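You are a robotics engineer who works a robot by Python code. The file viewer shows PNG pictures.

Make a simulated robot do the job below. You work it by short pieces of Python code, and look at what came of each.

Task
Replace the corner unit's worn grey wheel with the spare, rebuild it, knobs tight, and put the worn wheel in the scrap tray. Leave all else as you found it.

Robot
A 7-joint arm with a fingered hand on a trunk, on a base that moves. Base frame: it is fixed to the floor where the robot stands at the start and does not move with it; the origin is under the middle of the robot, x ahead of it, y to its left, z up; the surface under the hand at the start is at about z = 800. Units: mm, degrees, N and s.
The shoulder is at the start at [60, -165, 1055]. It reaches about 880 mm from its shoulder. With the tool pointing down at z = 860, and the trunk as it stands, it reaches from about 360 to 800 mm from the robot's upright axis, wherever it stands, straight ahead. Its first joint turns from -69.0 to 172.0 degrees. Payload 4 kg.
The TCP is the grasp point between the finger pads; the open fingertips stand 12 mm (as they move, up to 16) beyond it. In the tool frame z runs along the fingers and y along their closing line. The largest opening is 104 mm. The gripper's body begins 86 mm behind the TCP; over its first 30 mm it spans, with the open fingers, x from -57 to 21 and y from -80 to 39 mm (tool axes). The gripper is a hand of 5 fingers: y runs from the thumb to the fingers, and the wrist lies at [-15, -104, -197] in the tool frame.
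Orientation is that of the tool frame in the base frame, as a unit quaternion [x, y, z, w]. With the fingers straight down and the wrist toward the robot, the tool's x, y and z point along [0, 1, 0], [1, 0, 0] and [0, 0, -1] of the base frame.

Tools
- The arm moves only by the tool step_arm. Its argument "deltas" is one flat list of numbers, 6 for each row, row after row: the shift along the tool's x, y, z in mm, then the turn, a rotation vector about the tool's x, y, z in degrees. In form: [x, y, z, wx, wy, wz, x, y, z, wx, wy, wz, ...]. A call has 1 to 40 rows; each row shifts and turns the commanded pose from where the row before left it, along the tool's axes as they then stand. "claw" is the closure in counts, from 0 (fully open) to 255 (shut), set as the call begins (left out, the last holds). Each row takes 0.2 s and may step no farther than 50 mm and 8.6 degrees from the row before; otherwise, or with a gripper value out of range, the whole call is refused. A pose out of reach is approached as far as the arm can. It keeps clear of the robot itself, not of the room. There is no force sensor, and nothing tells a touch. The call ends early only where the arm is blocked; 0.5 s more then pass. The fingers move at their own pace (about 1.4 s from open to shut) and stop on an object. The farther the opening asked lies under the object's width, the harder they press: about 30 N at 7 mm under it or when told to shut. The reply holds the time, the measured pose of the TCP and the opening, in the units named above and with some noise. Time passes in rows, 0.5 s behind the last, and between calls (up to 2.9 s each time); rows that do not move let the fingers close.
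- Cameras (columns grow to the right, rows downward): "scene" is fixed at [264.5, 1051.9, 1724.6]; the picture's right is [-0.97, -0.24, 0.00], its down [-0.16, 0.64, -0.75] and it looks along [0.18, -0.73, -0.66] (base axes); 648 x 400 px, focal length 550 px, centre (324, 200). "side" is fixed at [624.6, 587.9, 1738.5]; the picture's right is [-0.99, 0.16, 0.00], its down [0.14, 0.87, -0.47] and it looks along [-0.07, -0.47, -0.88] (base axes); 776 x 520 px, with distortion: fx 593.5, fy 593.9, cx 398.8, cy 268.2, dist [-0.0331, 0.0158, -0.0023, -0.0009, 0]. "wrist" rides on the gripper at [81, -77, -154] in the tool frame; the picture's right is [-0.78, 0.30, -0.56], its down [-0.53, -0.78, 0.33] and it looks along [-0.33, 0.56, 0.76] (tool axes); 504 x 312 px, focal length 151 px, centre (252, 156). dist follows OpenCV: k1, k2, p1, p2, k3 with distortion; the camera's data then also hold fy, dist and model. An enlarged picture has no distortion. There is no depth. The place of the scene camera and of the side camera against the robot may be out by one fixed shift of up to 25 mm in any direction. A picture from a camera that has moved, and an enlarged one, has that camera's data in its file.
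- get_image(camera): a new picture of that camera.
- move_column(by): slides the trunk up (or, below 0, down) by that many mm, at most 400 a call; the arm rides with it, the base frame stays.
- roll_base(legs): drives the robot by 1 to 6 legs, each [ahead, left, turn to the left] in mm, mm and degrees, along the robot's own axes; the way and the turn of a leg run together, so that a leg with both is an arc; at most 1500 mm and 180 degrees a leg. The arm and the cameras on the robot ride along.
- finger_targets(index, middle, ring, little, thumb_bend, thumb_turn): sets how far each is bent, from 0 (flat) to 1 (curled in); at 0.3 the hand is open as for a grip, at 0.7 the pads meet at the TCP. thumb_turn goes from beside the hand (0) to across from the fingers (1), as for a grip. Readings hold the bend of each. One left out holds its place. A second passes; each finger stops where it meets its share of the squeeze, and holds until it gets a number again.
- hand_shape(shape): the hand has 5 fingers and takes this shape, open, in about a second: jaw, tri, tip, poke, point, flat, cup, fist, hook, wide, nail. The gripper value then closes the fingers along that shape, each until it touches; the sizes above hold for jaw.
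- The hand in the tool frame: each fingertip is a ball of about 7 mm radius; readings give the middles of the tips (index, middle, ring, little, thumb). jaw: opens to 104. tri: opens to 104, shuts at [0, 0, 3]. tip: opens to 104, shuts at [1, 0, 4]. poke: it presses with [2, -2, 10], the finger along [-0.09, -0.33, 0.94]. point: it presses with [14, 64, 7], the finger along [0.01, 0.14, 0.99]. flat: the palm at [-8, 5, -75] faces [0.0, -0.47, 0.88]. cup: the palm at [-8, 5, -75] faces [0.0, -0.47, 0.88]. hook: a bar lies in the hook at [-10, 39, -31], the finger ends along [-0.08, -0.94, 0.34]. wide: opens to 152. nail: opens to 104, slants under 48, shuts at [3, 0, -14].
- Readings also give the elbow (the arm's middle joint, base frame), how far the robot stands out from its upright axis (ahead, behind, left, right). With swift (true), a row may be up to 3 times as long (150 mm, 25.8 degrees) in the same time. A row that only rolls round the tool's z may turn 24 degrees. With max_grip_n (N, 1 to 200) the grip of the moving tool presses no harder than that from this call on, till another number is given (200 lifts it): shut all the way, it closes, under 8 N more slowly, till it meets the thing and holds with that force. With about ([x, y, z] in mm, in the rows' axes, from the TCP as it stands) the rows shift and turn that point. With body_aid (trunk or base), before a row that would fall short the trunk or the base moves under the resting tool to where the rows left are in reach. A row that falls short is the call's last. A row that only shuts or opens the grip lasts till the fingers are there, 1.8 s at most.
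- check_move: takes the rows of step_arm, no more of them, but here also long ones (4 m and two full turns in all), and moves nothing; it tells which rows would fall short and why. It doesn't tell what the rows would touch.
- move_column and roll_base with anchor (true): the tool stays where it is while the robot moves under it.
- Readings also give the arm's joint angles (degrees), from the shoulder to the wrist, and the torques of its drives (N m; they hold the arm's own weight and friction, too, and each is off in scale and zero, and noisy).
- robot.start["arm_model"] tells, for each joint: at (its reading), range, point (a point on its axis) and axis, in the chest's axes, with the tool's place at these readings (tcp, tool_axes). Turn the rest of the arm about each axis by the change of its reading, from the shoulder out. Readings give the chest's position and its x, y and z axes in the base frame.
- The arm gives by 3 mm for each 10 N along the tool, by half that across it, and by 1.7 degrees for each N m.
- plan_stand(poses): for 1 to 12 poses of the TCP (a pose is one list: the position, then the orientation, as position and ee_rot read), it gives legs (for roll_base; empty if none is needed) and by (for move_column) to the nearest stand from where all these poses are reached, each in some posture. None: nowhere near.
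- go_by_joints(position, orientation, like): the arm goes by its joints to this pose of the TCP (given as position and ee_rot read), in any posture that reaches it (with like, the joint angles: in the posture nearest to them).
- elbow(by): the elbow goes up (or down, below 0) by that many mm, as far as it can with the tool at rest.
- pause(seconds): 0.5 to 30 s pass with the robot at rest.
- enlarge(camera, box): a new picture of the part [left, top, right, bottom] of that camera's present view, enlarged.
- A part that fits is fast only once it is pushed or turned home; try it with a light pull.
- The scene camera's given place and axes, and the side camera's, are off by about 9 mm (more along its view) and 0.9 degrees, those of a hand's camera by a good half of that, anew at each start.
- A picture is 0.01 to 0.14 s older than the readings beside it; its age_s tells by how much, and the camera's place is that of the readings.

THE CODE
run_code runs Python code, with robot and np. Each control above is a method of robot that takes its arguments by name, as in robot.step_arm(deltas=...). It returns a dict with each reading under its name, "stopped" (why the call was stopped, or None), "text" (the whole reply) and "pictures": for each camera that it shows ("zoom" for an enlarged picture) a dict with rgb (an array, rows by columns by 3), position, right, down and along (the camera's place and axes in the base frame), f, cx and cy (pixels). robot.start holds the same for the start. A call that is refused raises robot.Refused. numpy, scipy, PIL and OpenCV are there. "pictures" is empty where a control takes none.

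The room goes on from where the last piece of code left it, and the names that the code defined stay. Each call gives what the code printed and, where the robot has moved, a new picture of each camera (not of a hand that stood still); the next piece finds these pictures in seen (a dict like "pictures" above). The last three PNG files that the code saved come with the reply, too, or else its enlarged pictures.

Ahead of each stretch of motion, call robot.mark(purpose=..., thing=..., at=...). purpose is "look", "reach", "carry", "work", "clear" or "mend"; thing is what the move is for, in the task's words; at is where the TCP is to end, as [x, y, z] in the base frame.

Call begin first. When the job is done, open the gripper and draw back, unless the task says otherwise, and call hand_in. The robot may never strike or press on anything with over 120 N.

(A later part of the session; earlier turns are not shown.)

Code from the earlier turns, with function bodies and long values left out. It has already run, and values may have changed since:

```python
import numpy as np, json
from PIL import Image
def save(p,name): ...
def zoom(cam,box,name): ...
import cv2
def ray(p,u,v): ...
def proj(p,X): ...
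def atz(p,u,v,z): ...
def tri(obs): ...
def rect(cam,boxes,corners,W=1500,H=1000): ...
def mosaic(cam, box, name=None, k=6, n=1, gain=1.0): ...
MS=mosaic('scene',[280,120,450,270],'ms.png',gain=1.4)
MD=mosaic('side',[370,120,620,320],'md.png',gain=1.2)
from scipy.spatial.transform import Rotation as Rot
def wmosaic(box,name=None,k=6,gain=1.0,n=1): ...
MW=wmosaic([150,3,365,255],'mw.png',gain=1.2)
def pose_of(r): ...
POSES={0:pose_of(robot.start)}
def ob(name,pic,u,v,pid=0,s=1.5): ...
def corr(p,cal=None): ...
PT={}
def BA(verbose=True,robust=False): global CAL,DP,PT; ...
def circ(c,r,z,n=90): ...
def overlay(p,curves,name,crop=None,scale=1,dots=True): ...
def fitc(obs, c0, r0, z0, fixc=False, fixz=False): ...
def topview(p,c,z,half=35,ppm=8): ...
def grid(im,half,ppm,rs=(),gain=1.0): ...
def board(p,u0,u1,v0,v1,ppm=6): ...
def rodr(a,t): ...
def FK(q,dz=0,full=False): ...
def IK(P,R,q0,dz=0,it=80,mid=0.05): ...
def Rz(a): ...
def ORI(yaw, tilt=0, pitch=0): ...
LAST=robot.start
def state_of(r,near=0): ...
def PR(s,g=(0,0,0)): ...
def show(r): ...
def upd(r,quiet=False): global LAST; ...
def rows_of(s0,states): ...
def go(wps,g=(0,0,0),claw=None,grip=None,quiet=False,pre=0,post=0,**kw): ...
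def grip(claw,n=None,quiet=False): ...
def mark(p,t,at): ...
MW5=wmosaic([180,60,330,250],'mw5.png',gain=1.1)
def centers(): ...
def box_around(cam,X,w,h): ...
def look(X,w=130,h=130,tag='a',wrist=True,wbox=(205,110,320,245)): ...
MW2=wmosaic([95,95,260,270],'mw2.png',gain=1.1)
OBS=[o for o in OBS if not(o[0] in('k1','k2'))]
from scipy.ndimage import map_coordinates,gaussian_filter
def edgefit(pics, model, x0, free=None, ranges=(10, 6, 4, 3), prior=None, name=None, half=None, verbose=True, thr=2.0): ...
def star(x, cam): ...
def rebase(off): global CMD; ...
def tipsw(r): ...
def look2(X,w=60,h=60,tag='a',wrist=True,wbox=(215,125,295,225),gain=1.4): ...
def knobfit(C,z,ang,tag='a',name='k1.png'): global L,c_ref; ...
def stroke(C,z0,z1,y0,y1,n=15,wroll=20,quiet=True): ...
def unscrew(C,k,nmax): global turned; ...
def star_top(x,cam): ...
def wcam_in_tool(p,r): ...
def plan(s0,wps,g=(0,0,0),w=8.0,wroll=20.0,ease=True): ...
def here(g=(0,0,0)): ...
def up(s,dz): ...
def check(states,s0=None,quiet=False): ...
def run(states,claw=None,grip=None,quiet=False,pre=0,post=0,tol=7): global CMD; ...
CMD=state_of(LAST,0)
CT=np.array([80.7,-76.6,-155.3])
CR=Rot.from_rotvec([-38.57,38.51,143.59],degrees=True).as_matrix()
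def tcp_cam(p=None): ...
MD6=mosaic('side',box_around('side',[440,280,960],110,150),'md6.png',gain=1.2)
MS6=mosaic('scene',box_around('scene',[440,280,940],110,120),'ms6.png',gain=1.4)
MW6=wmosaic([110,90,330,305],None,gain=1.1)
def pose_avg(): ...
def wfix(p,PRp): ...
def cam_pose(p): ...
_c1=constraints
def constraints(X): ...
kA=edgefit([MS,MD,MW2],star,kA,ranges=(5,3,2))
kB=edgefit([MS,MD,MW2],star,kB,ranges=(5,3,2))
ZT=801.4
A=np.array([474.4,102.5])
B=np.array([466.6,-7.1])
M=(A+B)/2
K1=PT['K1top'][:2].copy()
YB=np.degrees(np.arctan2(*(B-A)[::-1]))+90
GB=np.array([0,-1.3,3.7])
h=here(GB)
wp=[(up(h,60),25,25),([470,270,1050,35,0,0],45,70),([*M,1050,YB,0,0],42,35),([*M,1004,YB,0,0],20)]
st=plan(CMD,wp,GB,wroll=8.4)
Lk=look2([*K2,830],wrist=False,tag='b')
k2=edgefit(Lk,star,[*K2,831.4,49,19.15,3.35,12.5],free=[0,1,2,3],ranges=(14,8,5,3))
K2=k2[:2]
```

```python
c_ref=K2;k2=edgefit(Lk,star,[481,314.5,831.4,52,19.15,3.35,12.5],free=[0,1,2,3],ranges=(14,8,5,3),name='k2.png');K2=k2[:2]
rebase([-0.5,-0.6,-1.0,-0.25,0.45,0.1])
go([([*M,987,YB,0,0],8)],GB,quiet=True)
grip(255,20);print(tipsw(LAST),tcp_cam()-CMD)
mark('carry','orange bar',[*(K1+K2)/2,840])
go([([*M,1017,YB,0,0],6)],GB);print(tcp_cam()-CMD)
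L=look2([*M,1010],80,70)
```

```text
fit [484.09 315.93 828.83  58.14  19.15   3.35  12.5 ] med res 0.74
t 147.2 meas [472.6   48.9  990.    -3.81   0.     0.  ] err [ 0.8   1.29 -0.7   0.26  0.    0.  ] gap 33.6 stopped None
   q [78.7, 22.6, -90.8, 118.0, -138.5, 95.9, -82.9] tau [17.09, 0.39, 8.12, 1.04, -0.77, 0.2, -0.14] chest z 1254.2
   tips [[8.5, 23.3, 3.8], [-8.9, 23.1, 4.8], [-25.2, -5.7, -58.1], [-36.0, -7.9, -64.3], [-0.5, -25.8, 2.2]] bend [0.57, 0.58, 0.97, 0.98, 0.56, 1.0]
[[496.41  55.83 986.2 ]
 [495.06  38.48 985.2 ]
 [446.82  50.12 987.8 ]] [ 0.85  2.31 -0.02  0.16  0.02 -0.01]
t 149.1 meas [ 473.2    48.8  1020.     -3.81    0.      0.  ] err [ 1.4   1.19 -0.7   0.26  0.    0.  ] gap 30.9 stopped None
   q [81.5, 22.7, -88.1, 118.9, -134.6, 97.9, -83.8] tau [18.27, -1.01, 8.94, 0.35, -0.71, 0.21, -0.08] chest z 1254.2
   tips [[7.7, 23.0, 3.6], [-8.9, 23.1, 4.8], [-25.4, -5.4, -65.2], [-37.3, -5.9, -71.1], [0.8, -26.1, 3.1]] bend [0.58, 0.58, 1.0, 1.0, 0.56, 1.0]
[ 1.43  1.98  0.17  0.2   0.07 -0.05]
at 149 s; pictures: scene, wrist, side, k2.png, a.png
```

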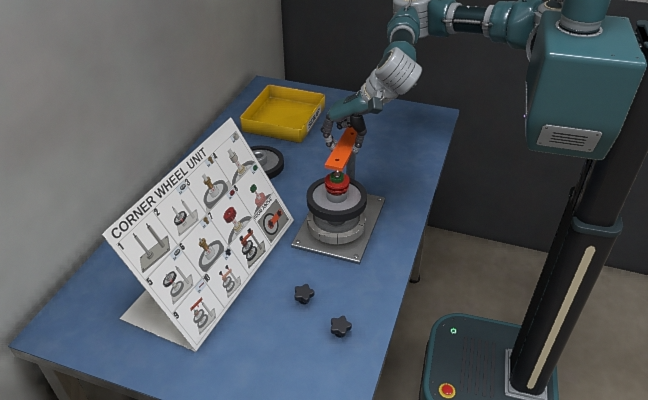

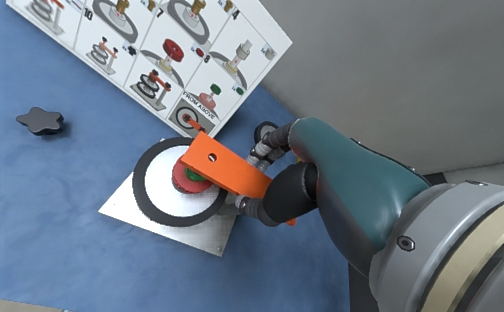

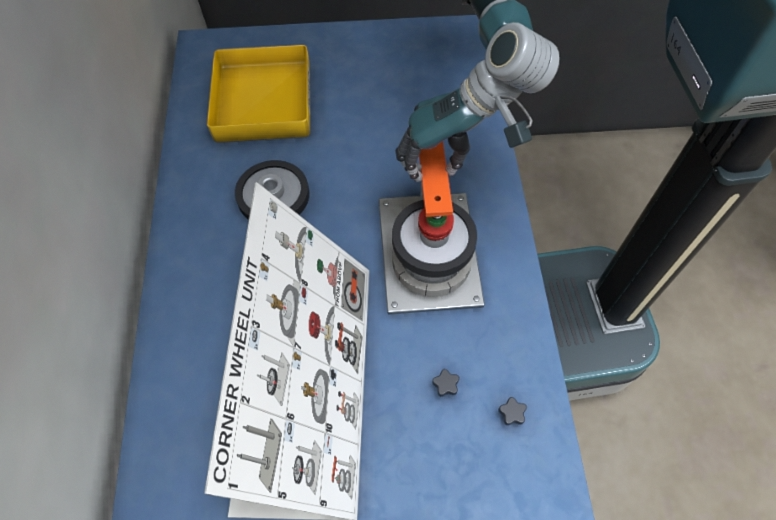

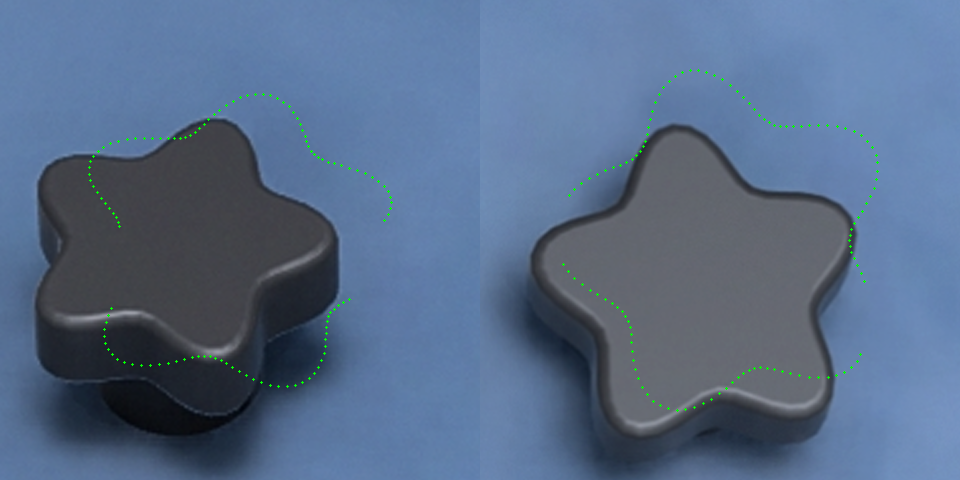

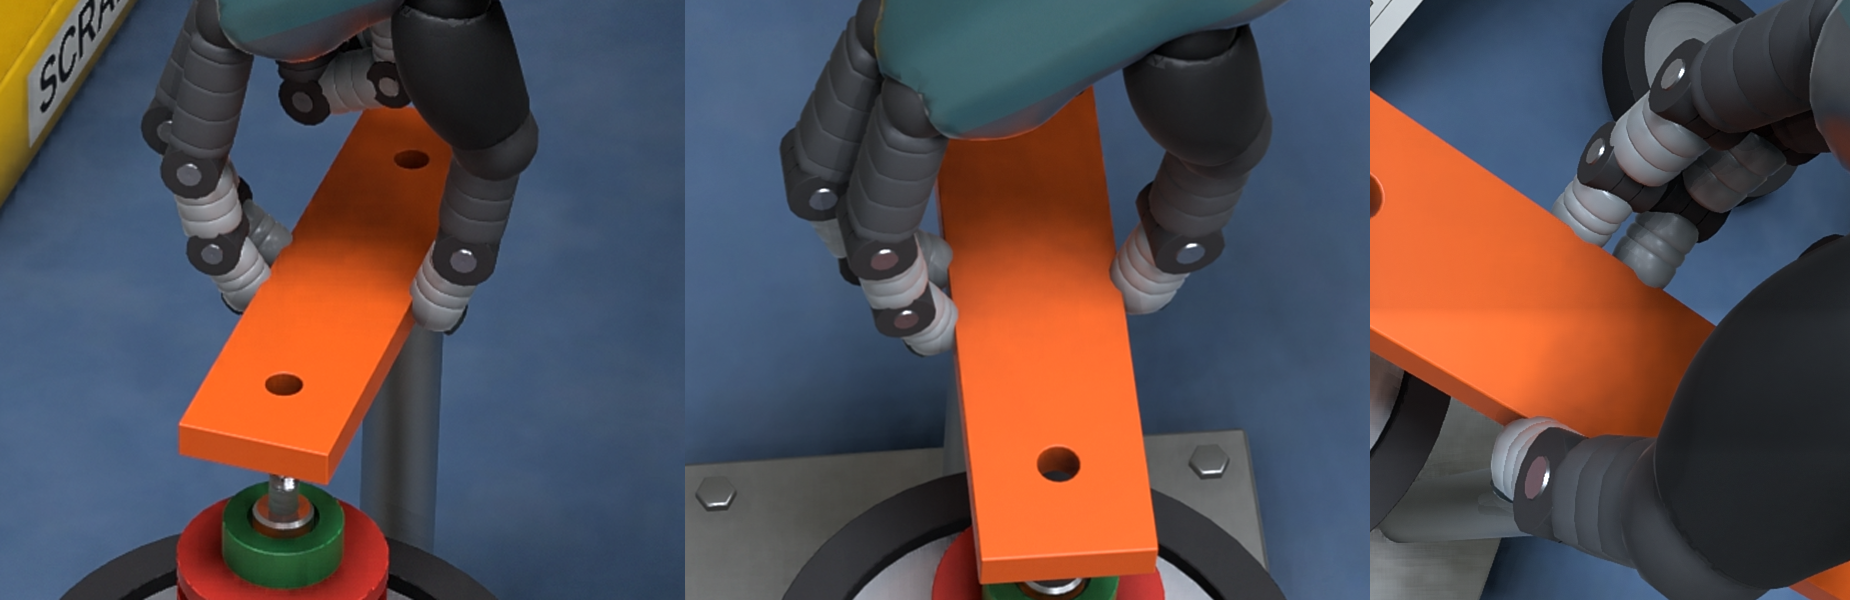

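```python
def coarse(pics,model,x0,grids):
    import itertools
    qs=[corr(p) for p in pics];G=[]
    for p in pics:
        im=gaussian_filter(np.sqrt(p['rgb'].astype(np.float32))*16,(2,2,0));gy,gx=np.gradient(im,axis=(0,1));G.append((gx,gy))
    best=None;keys=list(grids)
    for d in itertools.product(*[grids[k] for k in keys]):
        x=np.array(x0,float);x[keys]+=d;s=0
        for q,(gx,gy) in zip(qs,G):
            for cv in model(x,q['position']):
                uv=proj(q,cv);t=np.gradient(uv,axis=0);n=np.stack([t[:,1],-t[:,0]],1);n/=np.linalg.norm(n,axis=1)[:,None]+1e-9
                i=np.clip(np.round(uv).astype(int),0,[gx.shape[1]-1,gx.shape[0]-1])
                g=np.linalg.norm(gx[i[:,1],i[:,0]]*n[:,:1]+gy[i[:,1],i[:,0]]*n[:,1:],axis=1);s+=np.minimum(g,6).sum()
        if best is None or s>best[0]: best=(s,x)
    return best[1]
gr=lambda h,s=1:np.arange(-h,h+.01,s)
x=coarse(Lk,star,[487,320,831.4,52,19.15,3.35,12.5],{0:gr(8),1:gr(8),3:gr(12,6)})
k2=edgefit(Lk,star,x,free=[0,1,2,3],ranges=(6,4,3),name='k2.png');K2=k2[:2]
KM=(K1+K2)/2;YK=np.degrees(np.arctan2(*(K2-K1)[::-1]))+90;print(KM,YK,np.linalg.norm(K2-K1))
wp=[([*M,1055,YB,0,0],20,20),([455,260,1050,YK-8,0,0],42,80),([*KM,960,YK,0,0],40,50),([*KM,850,YK,0,0],35,8),([*KM,831.4+4-2.5,YK,0,0],5)]
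st=plan(CMD,wp,GB,wroll=8.4);run(st);print(tcp_cam()-CMD,LAST['elbow'])
L=look2([*KM,835],90,70,wbox=(180,120,310,235))
```

```text
fit [489.96 323.8  830.96  52.1   19.15   3.35  12.5 ] med res 0.41
[442.37 354.78] 56.931115202305065 113.58093114908213
t 153.2 meas [443.5  359.9  838.8   57.23  -0.11  -0.03] err [ 0.42  4.03  2.2   0.3  -0.11 -0.03] gap 31.2 stopped None
   q [62.5, -17.4, -97.6, 61.6, -135.4, 46.8, -143.7] tau [13.32, -3.35, 4.62, 0.97, -0.11, 0.28, -0.13] chest z 1255.2
   tips [[7.7, 23.0, 3.6], [-8.9, 23.0, 2.7], [-25.4, -5.4, -65.2], [-37.3, -5.9, -71.1], [0.8, -26.1, 3.1]] bend [0.58, 0.58, 1.0, 1.0, 0.55, 1.0]
[-1.38  3.41  2.66  0.15 -0.09 -0.03] [340.8, -44.1, 1107.1]
at 153 s; pictures: scene, wrist, side, k2.png
```

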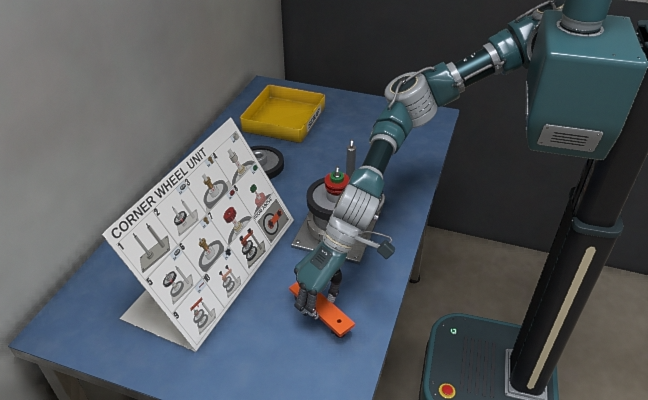

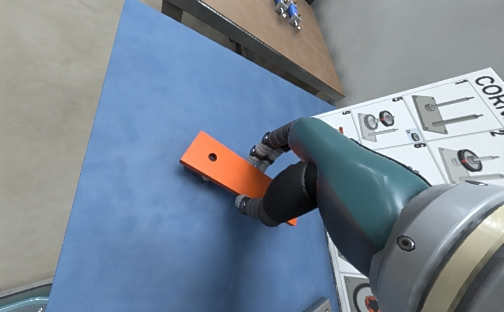

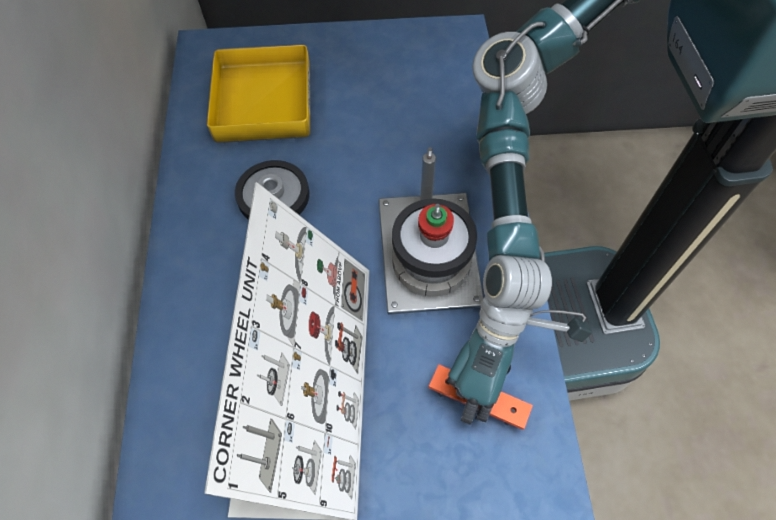

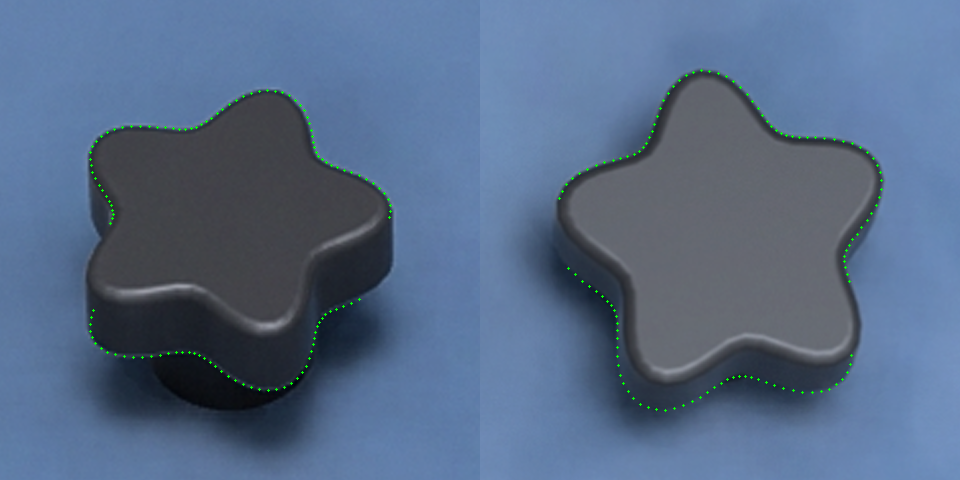

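View /workdir/runs/start0/a.png

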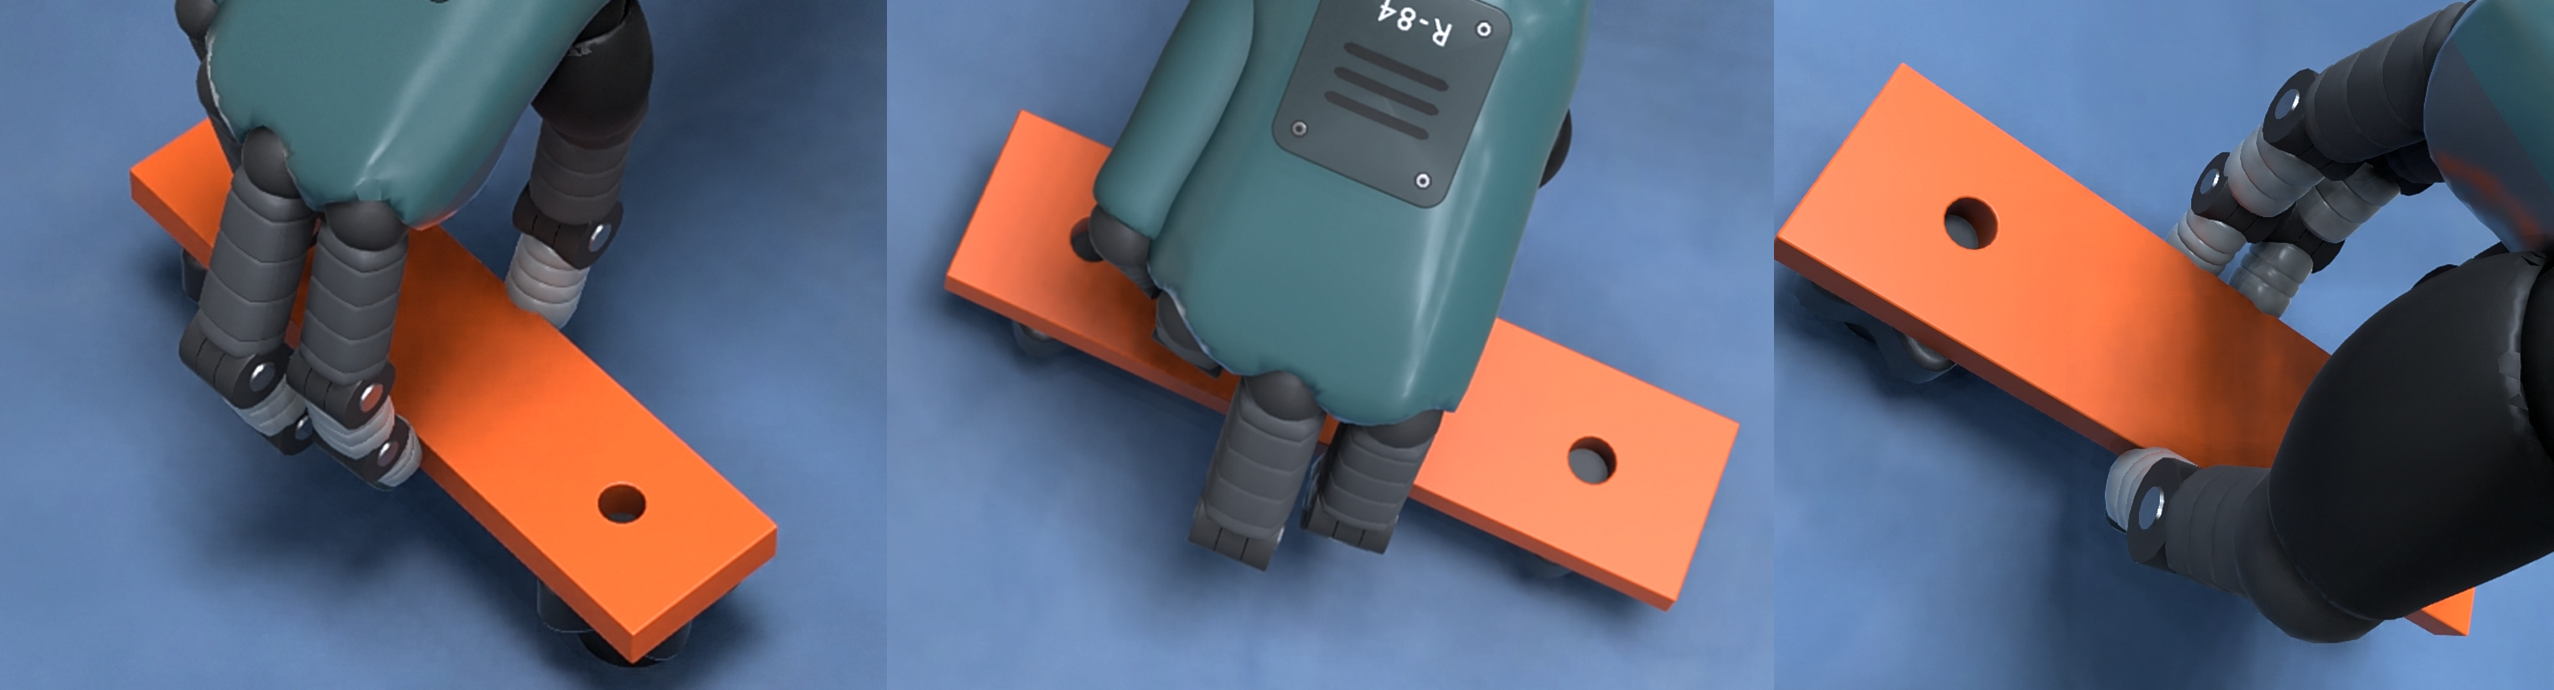

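```python
def comp(L):
    H=max(p['rgb'].shape[0] for p in L);offs=[0];sc=[]
    for p in L: sc.append(H/p['rgb'].shape[0]);offs.append(offs[-1]+int(p['rgb'].shape[1]*sc[-1]))
    def f(u,v):
        i=int(np.searchsorted(offs,u,side='right')-1);return (corr(L[i]),(u-offs[i]+.5)/sc[i]-.5,(v+.5)/sc[i]-.5)
    return f
cf=comp(L)
for a in([(633,637),(1675,601)],[(776,524),(1739,425)],[(131,169),(947,275)],[(622,503),(1592,460)]): print(tri([cf(*x) for x in a]))
def arc(c,r,z,cam,side,span=85,n=40):
    a0=np.arctan2(c_ref[1]-cam[1],c_ref[0]-cam[0])+(np.pi if side=='near' else 0);a=a0+np.radians(np.linspace(-span,span,n))
    return np.stack([c[0]+r*np.cos(a),c[1]+r*np.sin(a),np.full(n,z)],1)
def cyl(x,cam): # cx,cy,ztop,r,h
    return [arc(x,x[3],x[2],cam,'far'),arc(x,x[3],x[2],cam,'near'),arc(x,x[3],x[2]-x[4],cam,'near',75)]
LA=look2([*A,965],50,70,wrist=False,tag='b');c_ref=A
xp=edgefit(LA,cyl,[*A,966.5,28,18],name='k1.png',ranges=(6,4,3))
xg=edgefit(LA,cyl,[*A,979,15.5,12],name='k2.png',ranges=(6,4,3))
```

```text
(array([387.53, 416.9 , 840.46]), [0.2, 0.2])
(array([366.03, 384.59, 842.4 ]), [0.0, 0.0])
(array([519.85, 329.01, 841.28]), [0.0, 0.0])
(array([397.25, 386.89, 841.54]), [0.1, 0.1])
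fit [474.17 102.46 966.78  27.83  17.24] med res 0.34
fit [474.21 102.56 978.75  15.87  10.88] med res 0.04
at 153 s; pictures: b.png, k1.png, k2.png
```

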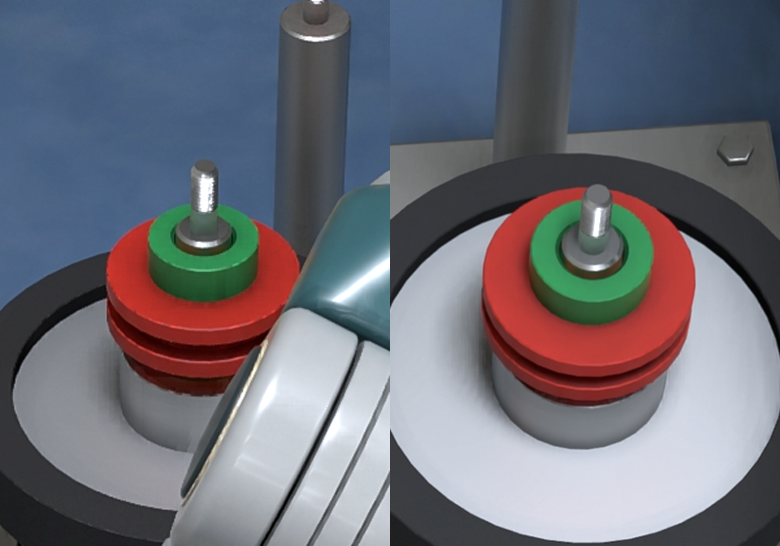

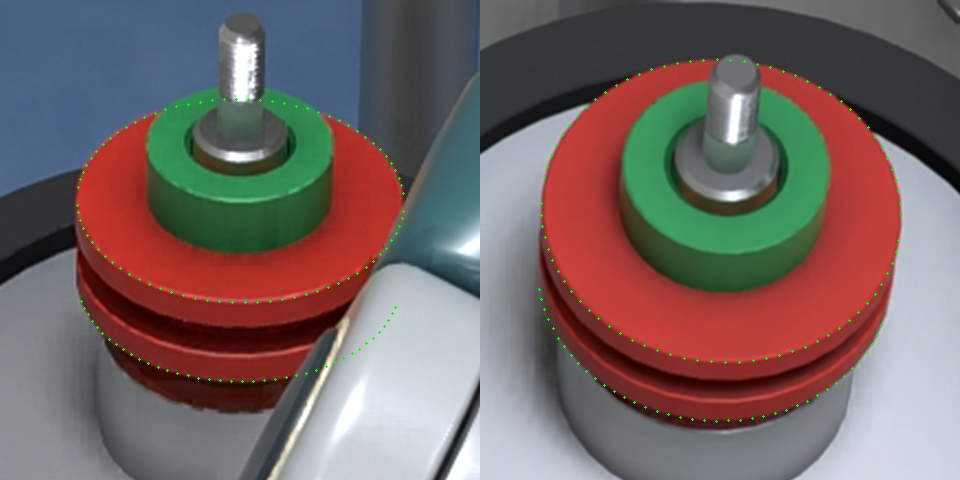

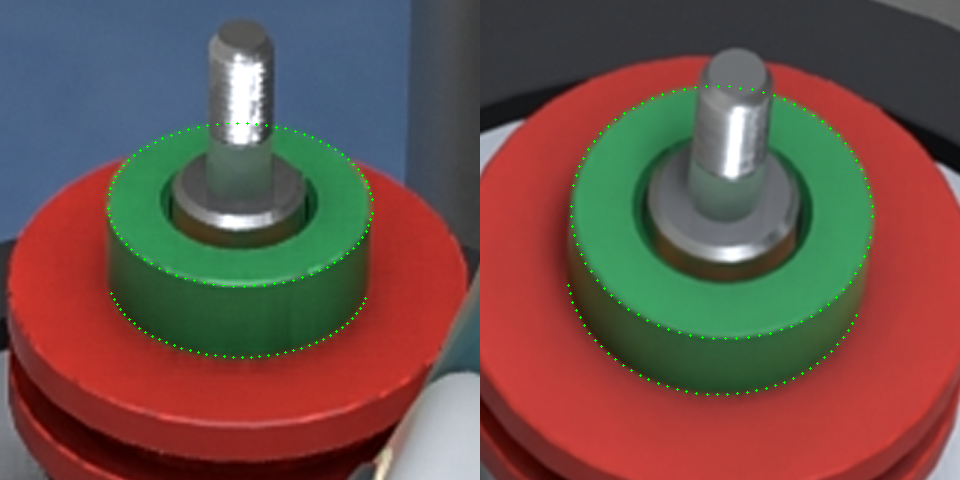

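```python
def look2(X,w=60,h=60,tag='a',wrist=True,wbox=(215,125,295,225),gain=1.4):
    ps=mosaic('scene',box_around('scene',X,w,h),None,gain=gain)
    pd=mosaic('side',box_around('side',X,int(w*1.3),int(h*1.3)),None,gain=gain*.87)
    out=[ps,pd]
    if wrist: out.append(wfix(wmosaic(list(wbox),None,gain=gain*.85),PR(pose_avg())))
    asp=sum(p['rgb'].shape[1]/p['rgb'].shape[0] for p in out)
    H=int(min(max(max(p['rgb'].shape[0] for p in out),600),1900/asp));ps['H']=H
    Image.fromarray(np.hstack([cv2.resize(p['rgb'],(int(p['rgb'].shape[1]*H/p['rgb'].shape[0]),H),interpolation=cv2.INTER_CUBIC) for p in out])).save(tag+'.png')
    return out
def comp(L):
    H=L[0]['H'];offs=[0];sc=[]
    for p in L: sc.append(H/p['rgb'].shape[0]);offs.append(offs[-1]+int(p['rgb'].shape[1]*sc[-1]))
    def f(u,v):
        i=int(np.searchsorted(offs,u,side='right')-1);return (corr(L[i]),(u-offs[i]+.5)/sc[i]-.5,(v+.5)/sc[i]-.5)
    return f
A=np.array([474.25,102.5])
go([(up(CMD,-2.2),3)],ease=False,claw=255,grip=6,quiet=True);BARSET=CMD.copy();print(LAST['fingertips'],LAST['finger_gap'])
mark('clear','orange bar',up(CMD,60));grip(80,quiet=True)
h=here(GB);YP=20
wp=[(up(h,50),25,20),([450,280,1045,45,0,0],45,70),([*A,1045,YP,0,0],42,30),([*A,985,YP,0,0],20)]
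st=plan(CMD,wp,GB,wroll=8.4);mark('reach','red pulley with the green collar',[*A,962]);run(st);print(tcp_cam()-CMD)
Lb=look2([*KM,835],90,70,wrist=False,tag='b')
L=look2([*A,975],70,70)
```

```text
[[7.7, 23.0, 3.6], [-8.9, 23.0, 2.7], [-25.7, -4.0, -66.3], [-37.3, -5.9, -71.1], [-0.5, -27.2, 3.2]] 33.8
t 160.6 meas [477.6  102.2  988.8   19.95  -0.07   0.09] err [ 2.13 -0.74  0.1  -0.05 -0.07  0.09] gap 71.3 stopped None
   q [78.1, 20.4, -90.0, 113.4, -137.6, 80.5, -104.3] tau [18.49, -0.77, 9.14, 1.37, -0.54, -0.05, -0.04] chest z 1254.6
   tips [[8.8, 43.5, 4.1], [-8.0, 43.1, 4.0], [-24.5, -7.0, -54.1], [-36.7, -9.4, -62.3], [0.4, -43.9, 2.8]] bend [0.43, 0.43, 0.95, 0.96, 0.42, 0.99]
[ 1.37  1.17  0.12 -0.17 -0.13  0.12]
at 161 s; pictures: scene, wrist, side, b.png, a.png
```

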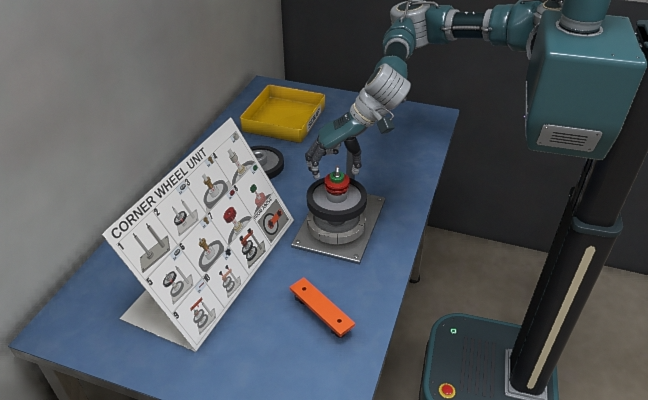

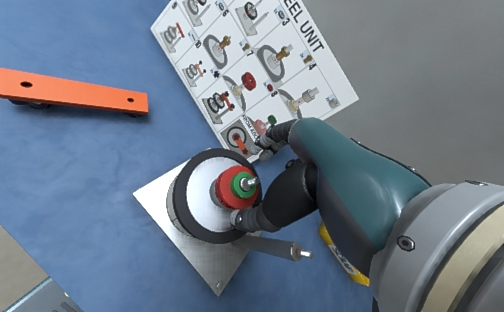

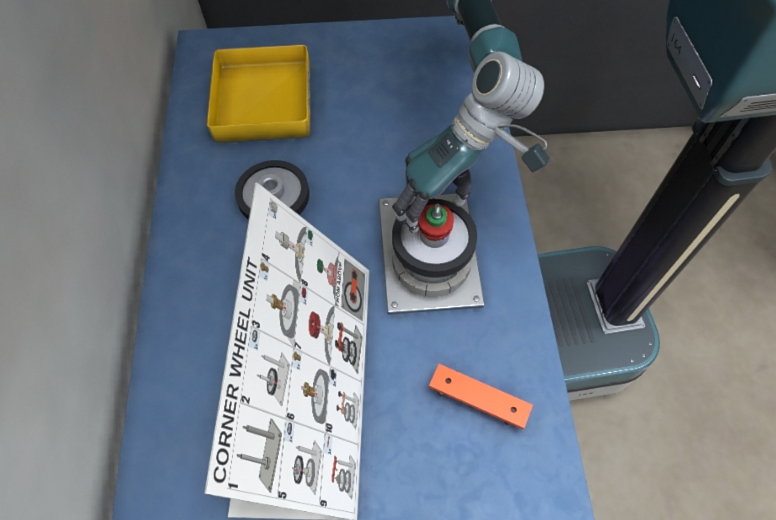

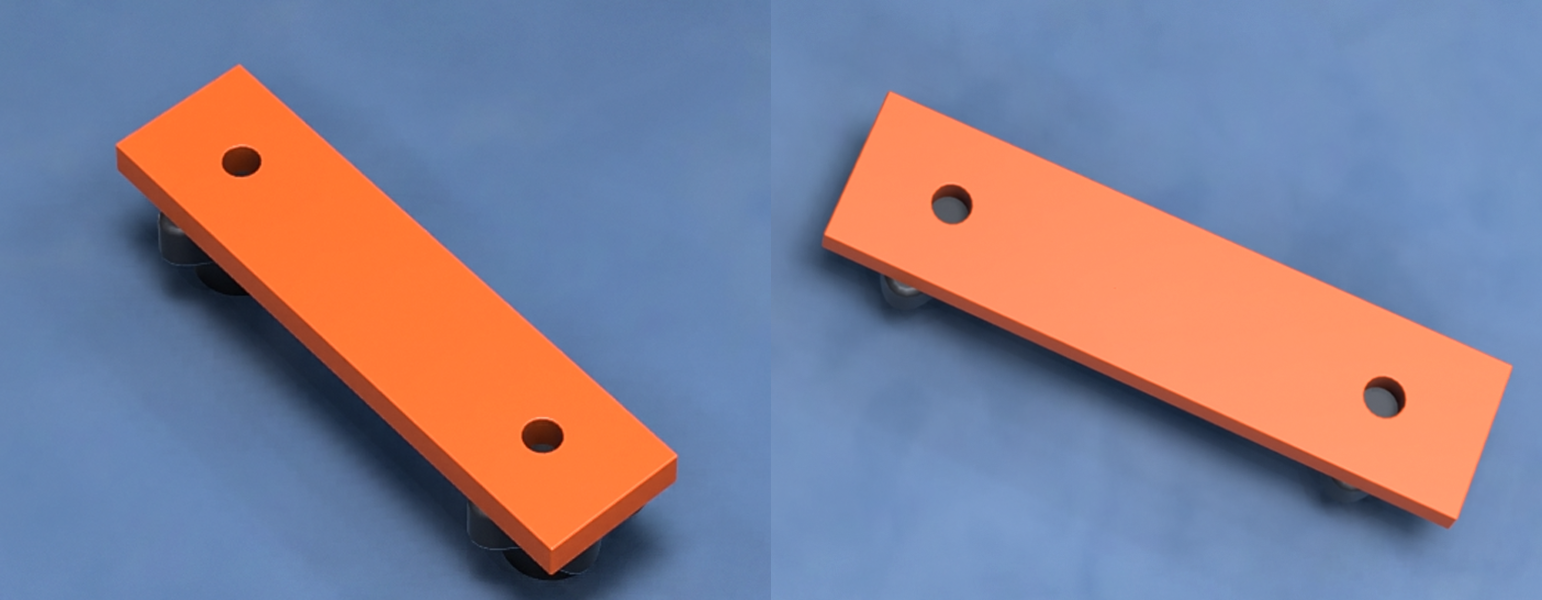

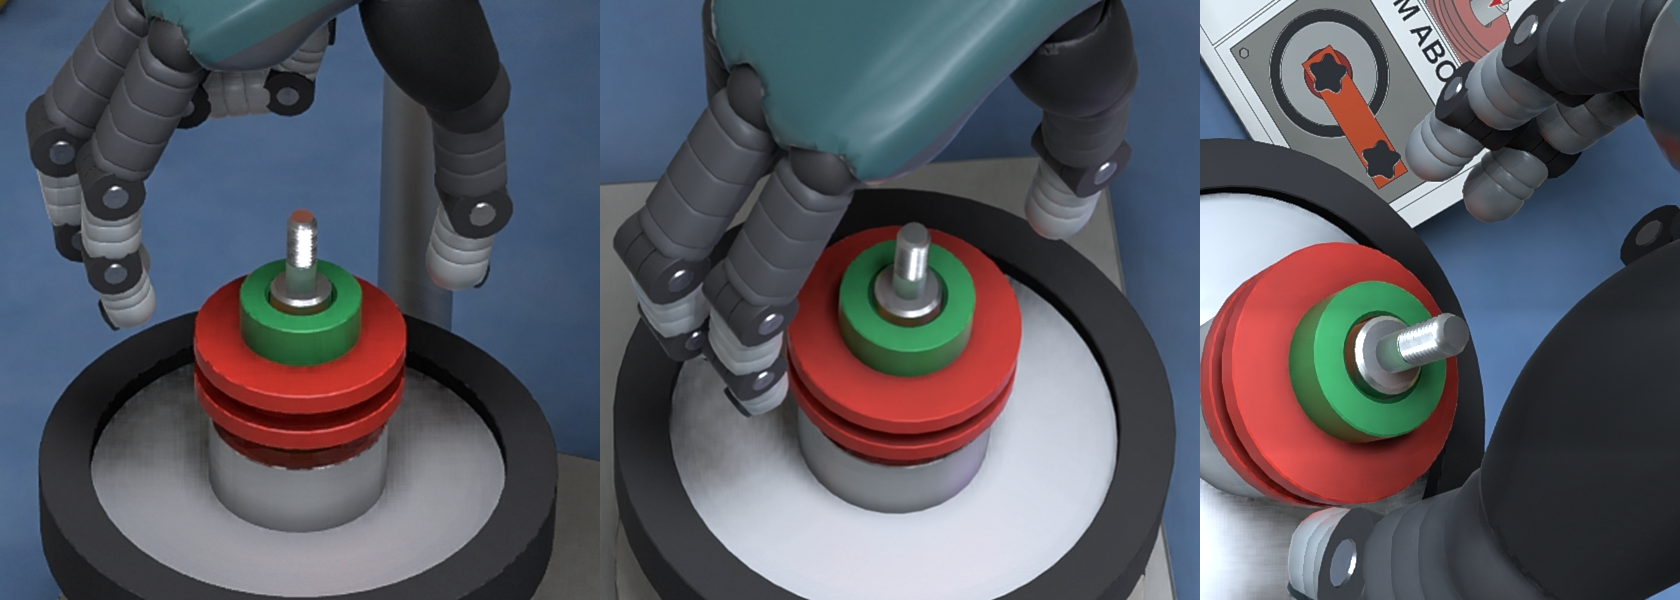

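```python
cf=comp(Lb);BH1=tri([cf(542,435),cf(1384,397)]);BH2=tri([cf(241,161),cf(952,204)]);print(BH1,BH2)
rebase([1.2,0.2,0])
GP=np.array([0,-0.9,3.6])
go([([*A,958,YP,0,0],8)],GP,quiet=True);print(tcp_cam()-CMD,state_of(LAST,YP)-CMD)
grip(255,12);print(tipsw(LAST))
PP=np.array([390.,-125])
mark('carry','red pulley with the green collar',[*PP,814])
go([([*A,1028,YP,0,0],8)],GP);print(tcp_cam()-CMD)
L=look2([*A,1020],70,70);c_ref=A
def pg(x,cam): # pulley centre, top z, green centre
    return [arc(x,27.85,x[2],cam,'near'),arc(x,27.85,x[2]-17.3,cam,'near',70),arc(x[3:5],15.9,x[2]+12,cam,'far'),arc(x[3:5],15.9,x[2]+12,cam,'near'),arc(x[3:5],15.9,x[2]+1,cam,'near',70)]
x=coarse(L[:2],lambda x,c:pg([*x,*x[:2]],c),[*A,1037],{0:gr(4),1:gr(4),2:gr(3)})
xpg=edgefit(L,pg,[*x,*x[:2]],name='k1.png',ranges=(6,4,3))
```

```text
(array([397.11, 386.26, 841.66]), [0.1, 0.1]) (array([488.06, 325.45, 841.76]), [0.2, 0.2])
[-2.36  0.19  0.16 -0.05 -0.07  0.11] [ 0.1  -0.81  0.2  -0.05 -0.07  0.09]
t 163.7 meas [475.6  102.1  961.6   19.95  -0.09  -0.07] err [ 0.5  -0.71  0.   -0.05 -0.09 -0.07] gap 47.1 stopped None
   q [75.6, 20.6, -92.3, 113.0, -141.4, 78.8, -103.0] tau [16.79, -0.94, 8.59, 1.7, -0.58, 0.02, -0.06] chest z 1254.6
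   tips [[9.0, 30.1, 4.4], [-9.1, 29.4, 4.2], [-24.5, -7.4, -57.5], [-35.8, -8.9, -64.5], [0.8, -31.1, 2.6]] bend [0.52, 0.52, 0.97, 0.98, 0.51, 1.0]
[[500.83 120.83 957.22]
 [506.35 103.57 957.45]
 [446.1   92.24 958.96]]
t 166.3 meas [ 475.5   102.7  1032.     19.95   -0.07    0.09] err [ 0.4  -0.11  0.4  -0.05 -0.07  0.09] gap 45.2 stopped None
   q [81.5, 20.4, -86.2, 115.2, -132.6, 84.2, -105.2] tau [18.14, -0.81, 8.9, 0.3, -0.59, -0.24, -0.1] chest z 1254.7
   tips [[9.2, 29.2, 4.1], [-9.1, 29.4, 4.2], [-24.5, -4.2, -66.0], [-37.1, -6.3, -70.6], [0.2, -32.1, 3.4]] bend [0.53, 0.53, 1.0, 1.0, 0.53, 1.0]
[-1.91  1.55 -1.12 -0.02 -0.03  0.12]
fit [ 473.81  102.08 1036.62  473.82  102.17] med res 0.5
at 166 s; pictures: scene, wrist, side, a.png, k1.png
```

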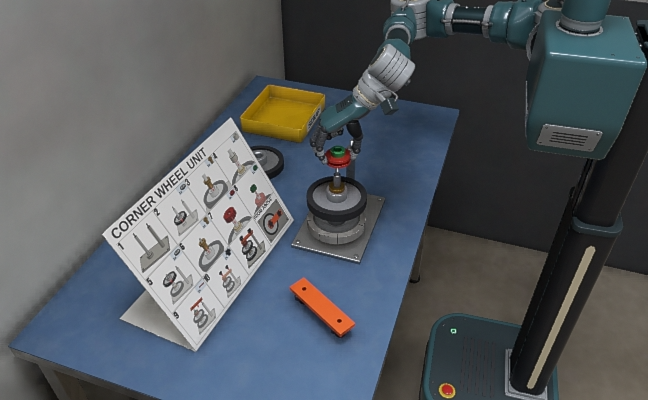

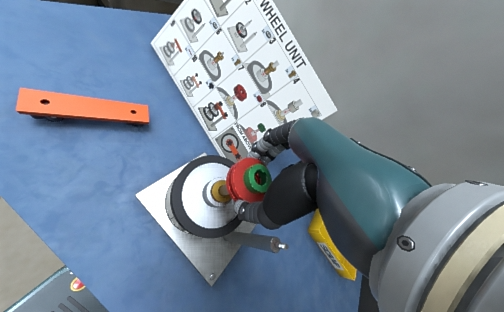

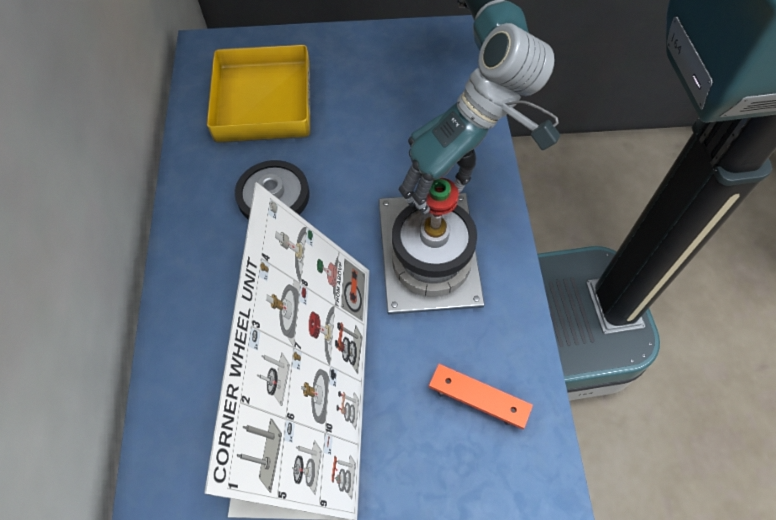

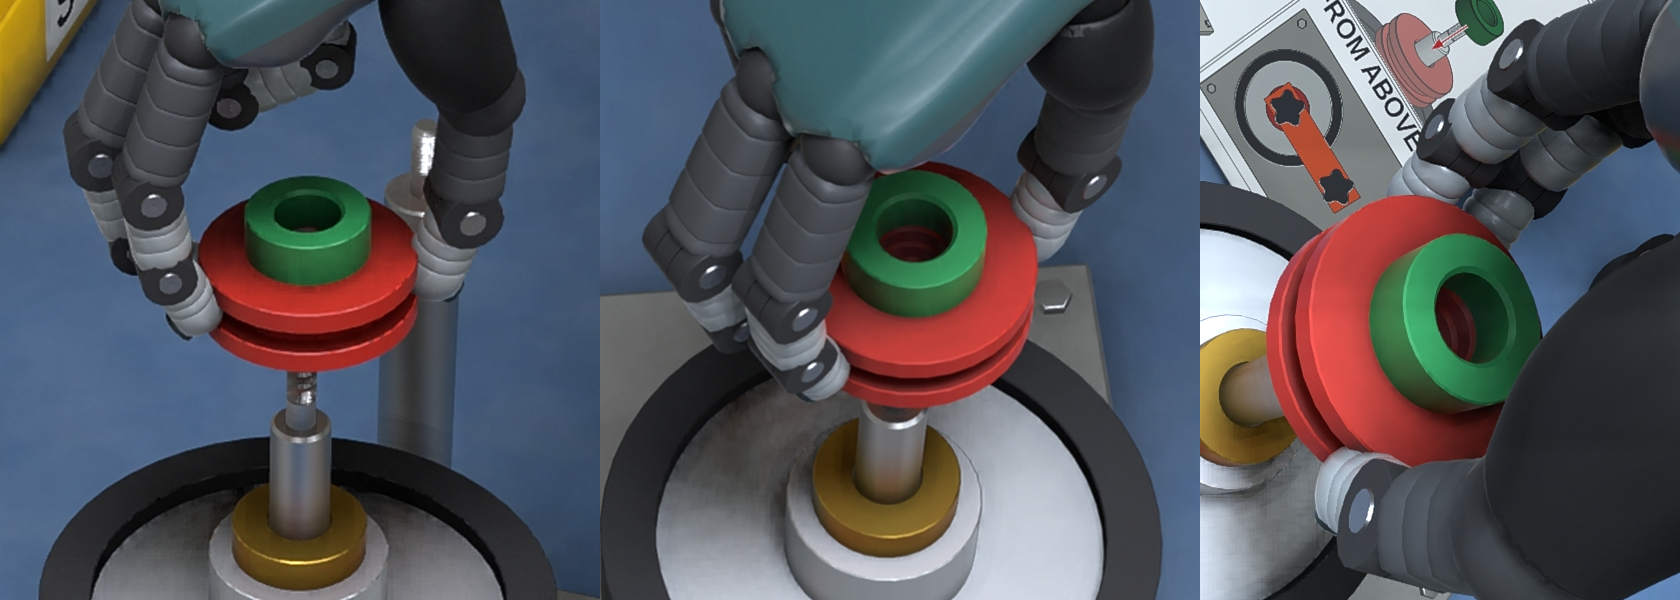

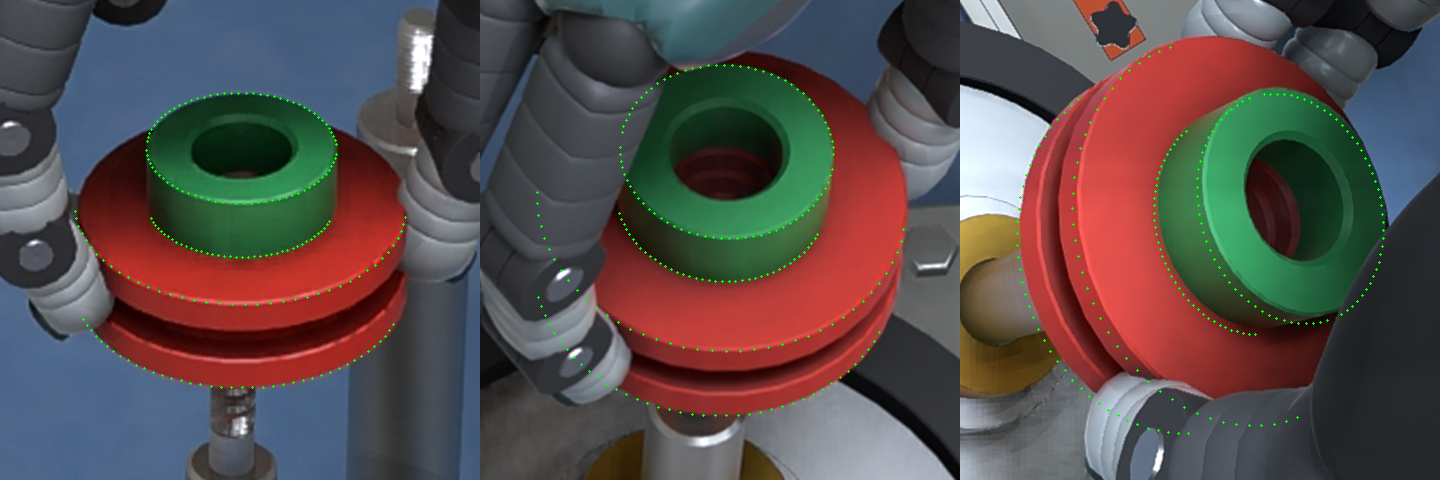

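```python
wp=[([460,60,1045,YP-4,0,0],25,30),([*PP+[10,25],1040,0,0,0],35,70),([*PP,940,0,0,0],35,40),([*PP,828,0,0,0],30,8),([*PP,ZT+9.4+1.0,0,0,0],5)]
go(wp,GP,wroll=8);print(tcp_cam()-CMD,LAST['elbow'])
L=look2([*PP,820],60,60);c_ref=PP
x=coarse(L[:2],lambda x,c:pg([*x,*x[:2]],c),[*PP,820],{0:gr(5),1:gr(5),2:gr(4)})
xpg=edgefit(L[:2],pg,[*x,*x[:2]],name='k1.png',ranges=(6,4,3))
LA=look2([*A,935],70,80,wrist=False,tag='b');c_ref=A
xb=edgefit(LA,cyl,[*A,949,17,8],ranges=(6,4,3))
xh=edgefit(LA,lambda x,c:cyl(x,c)[1:],[*A,940,23,22],ranges=(6,4,3))
```

```text
check: would fall short: row 14, 15 (row 14: joint 5 at its end (1 is at the shoulder); short by 29.0 mm and 0.0 degrees; another posture of the arm reaches the last pose; with body_aid the robot looks for a place from which the rows are in reach)
Traceback (most recent call last):
  File "code48", line 3, in <module>
    go(wp,GP,wroll=8);print(tcp_cam()-CMD,LAST['elbow'])
    ~~^^^^^^^^^^^^^^^
  File "code15", line 71, in go
    return run(plan(CMD,wps,g,**kw),claw,grip,quiet,pre,post)
  File "code33", line 11, in run
    if not check(states,quiet=True): raise RuntimeError('not in reach; nothing moved')
                                     ^^^^^^^^^^^^^^^^^^^^^^^^^^^^^^^^^^^^^^^^^^^^^^^^^
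RuntimeError: not in reach; nothing moved
at 166 s; pictures: scene, wrist, side
```

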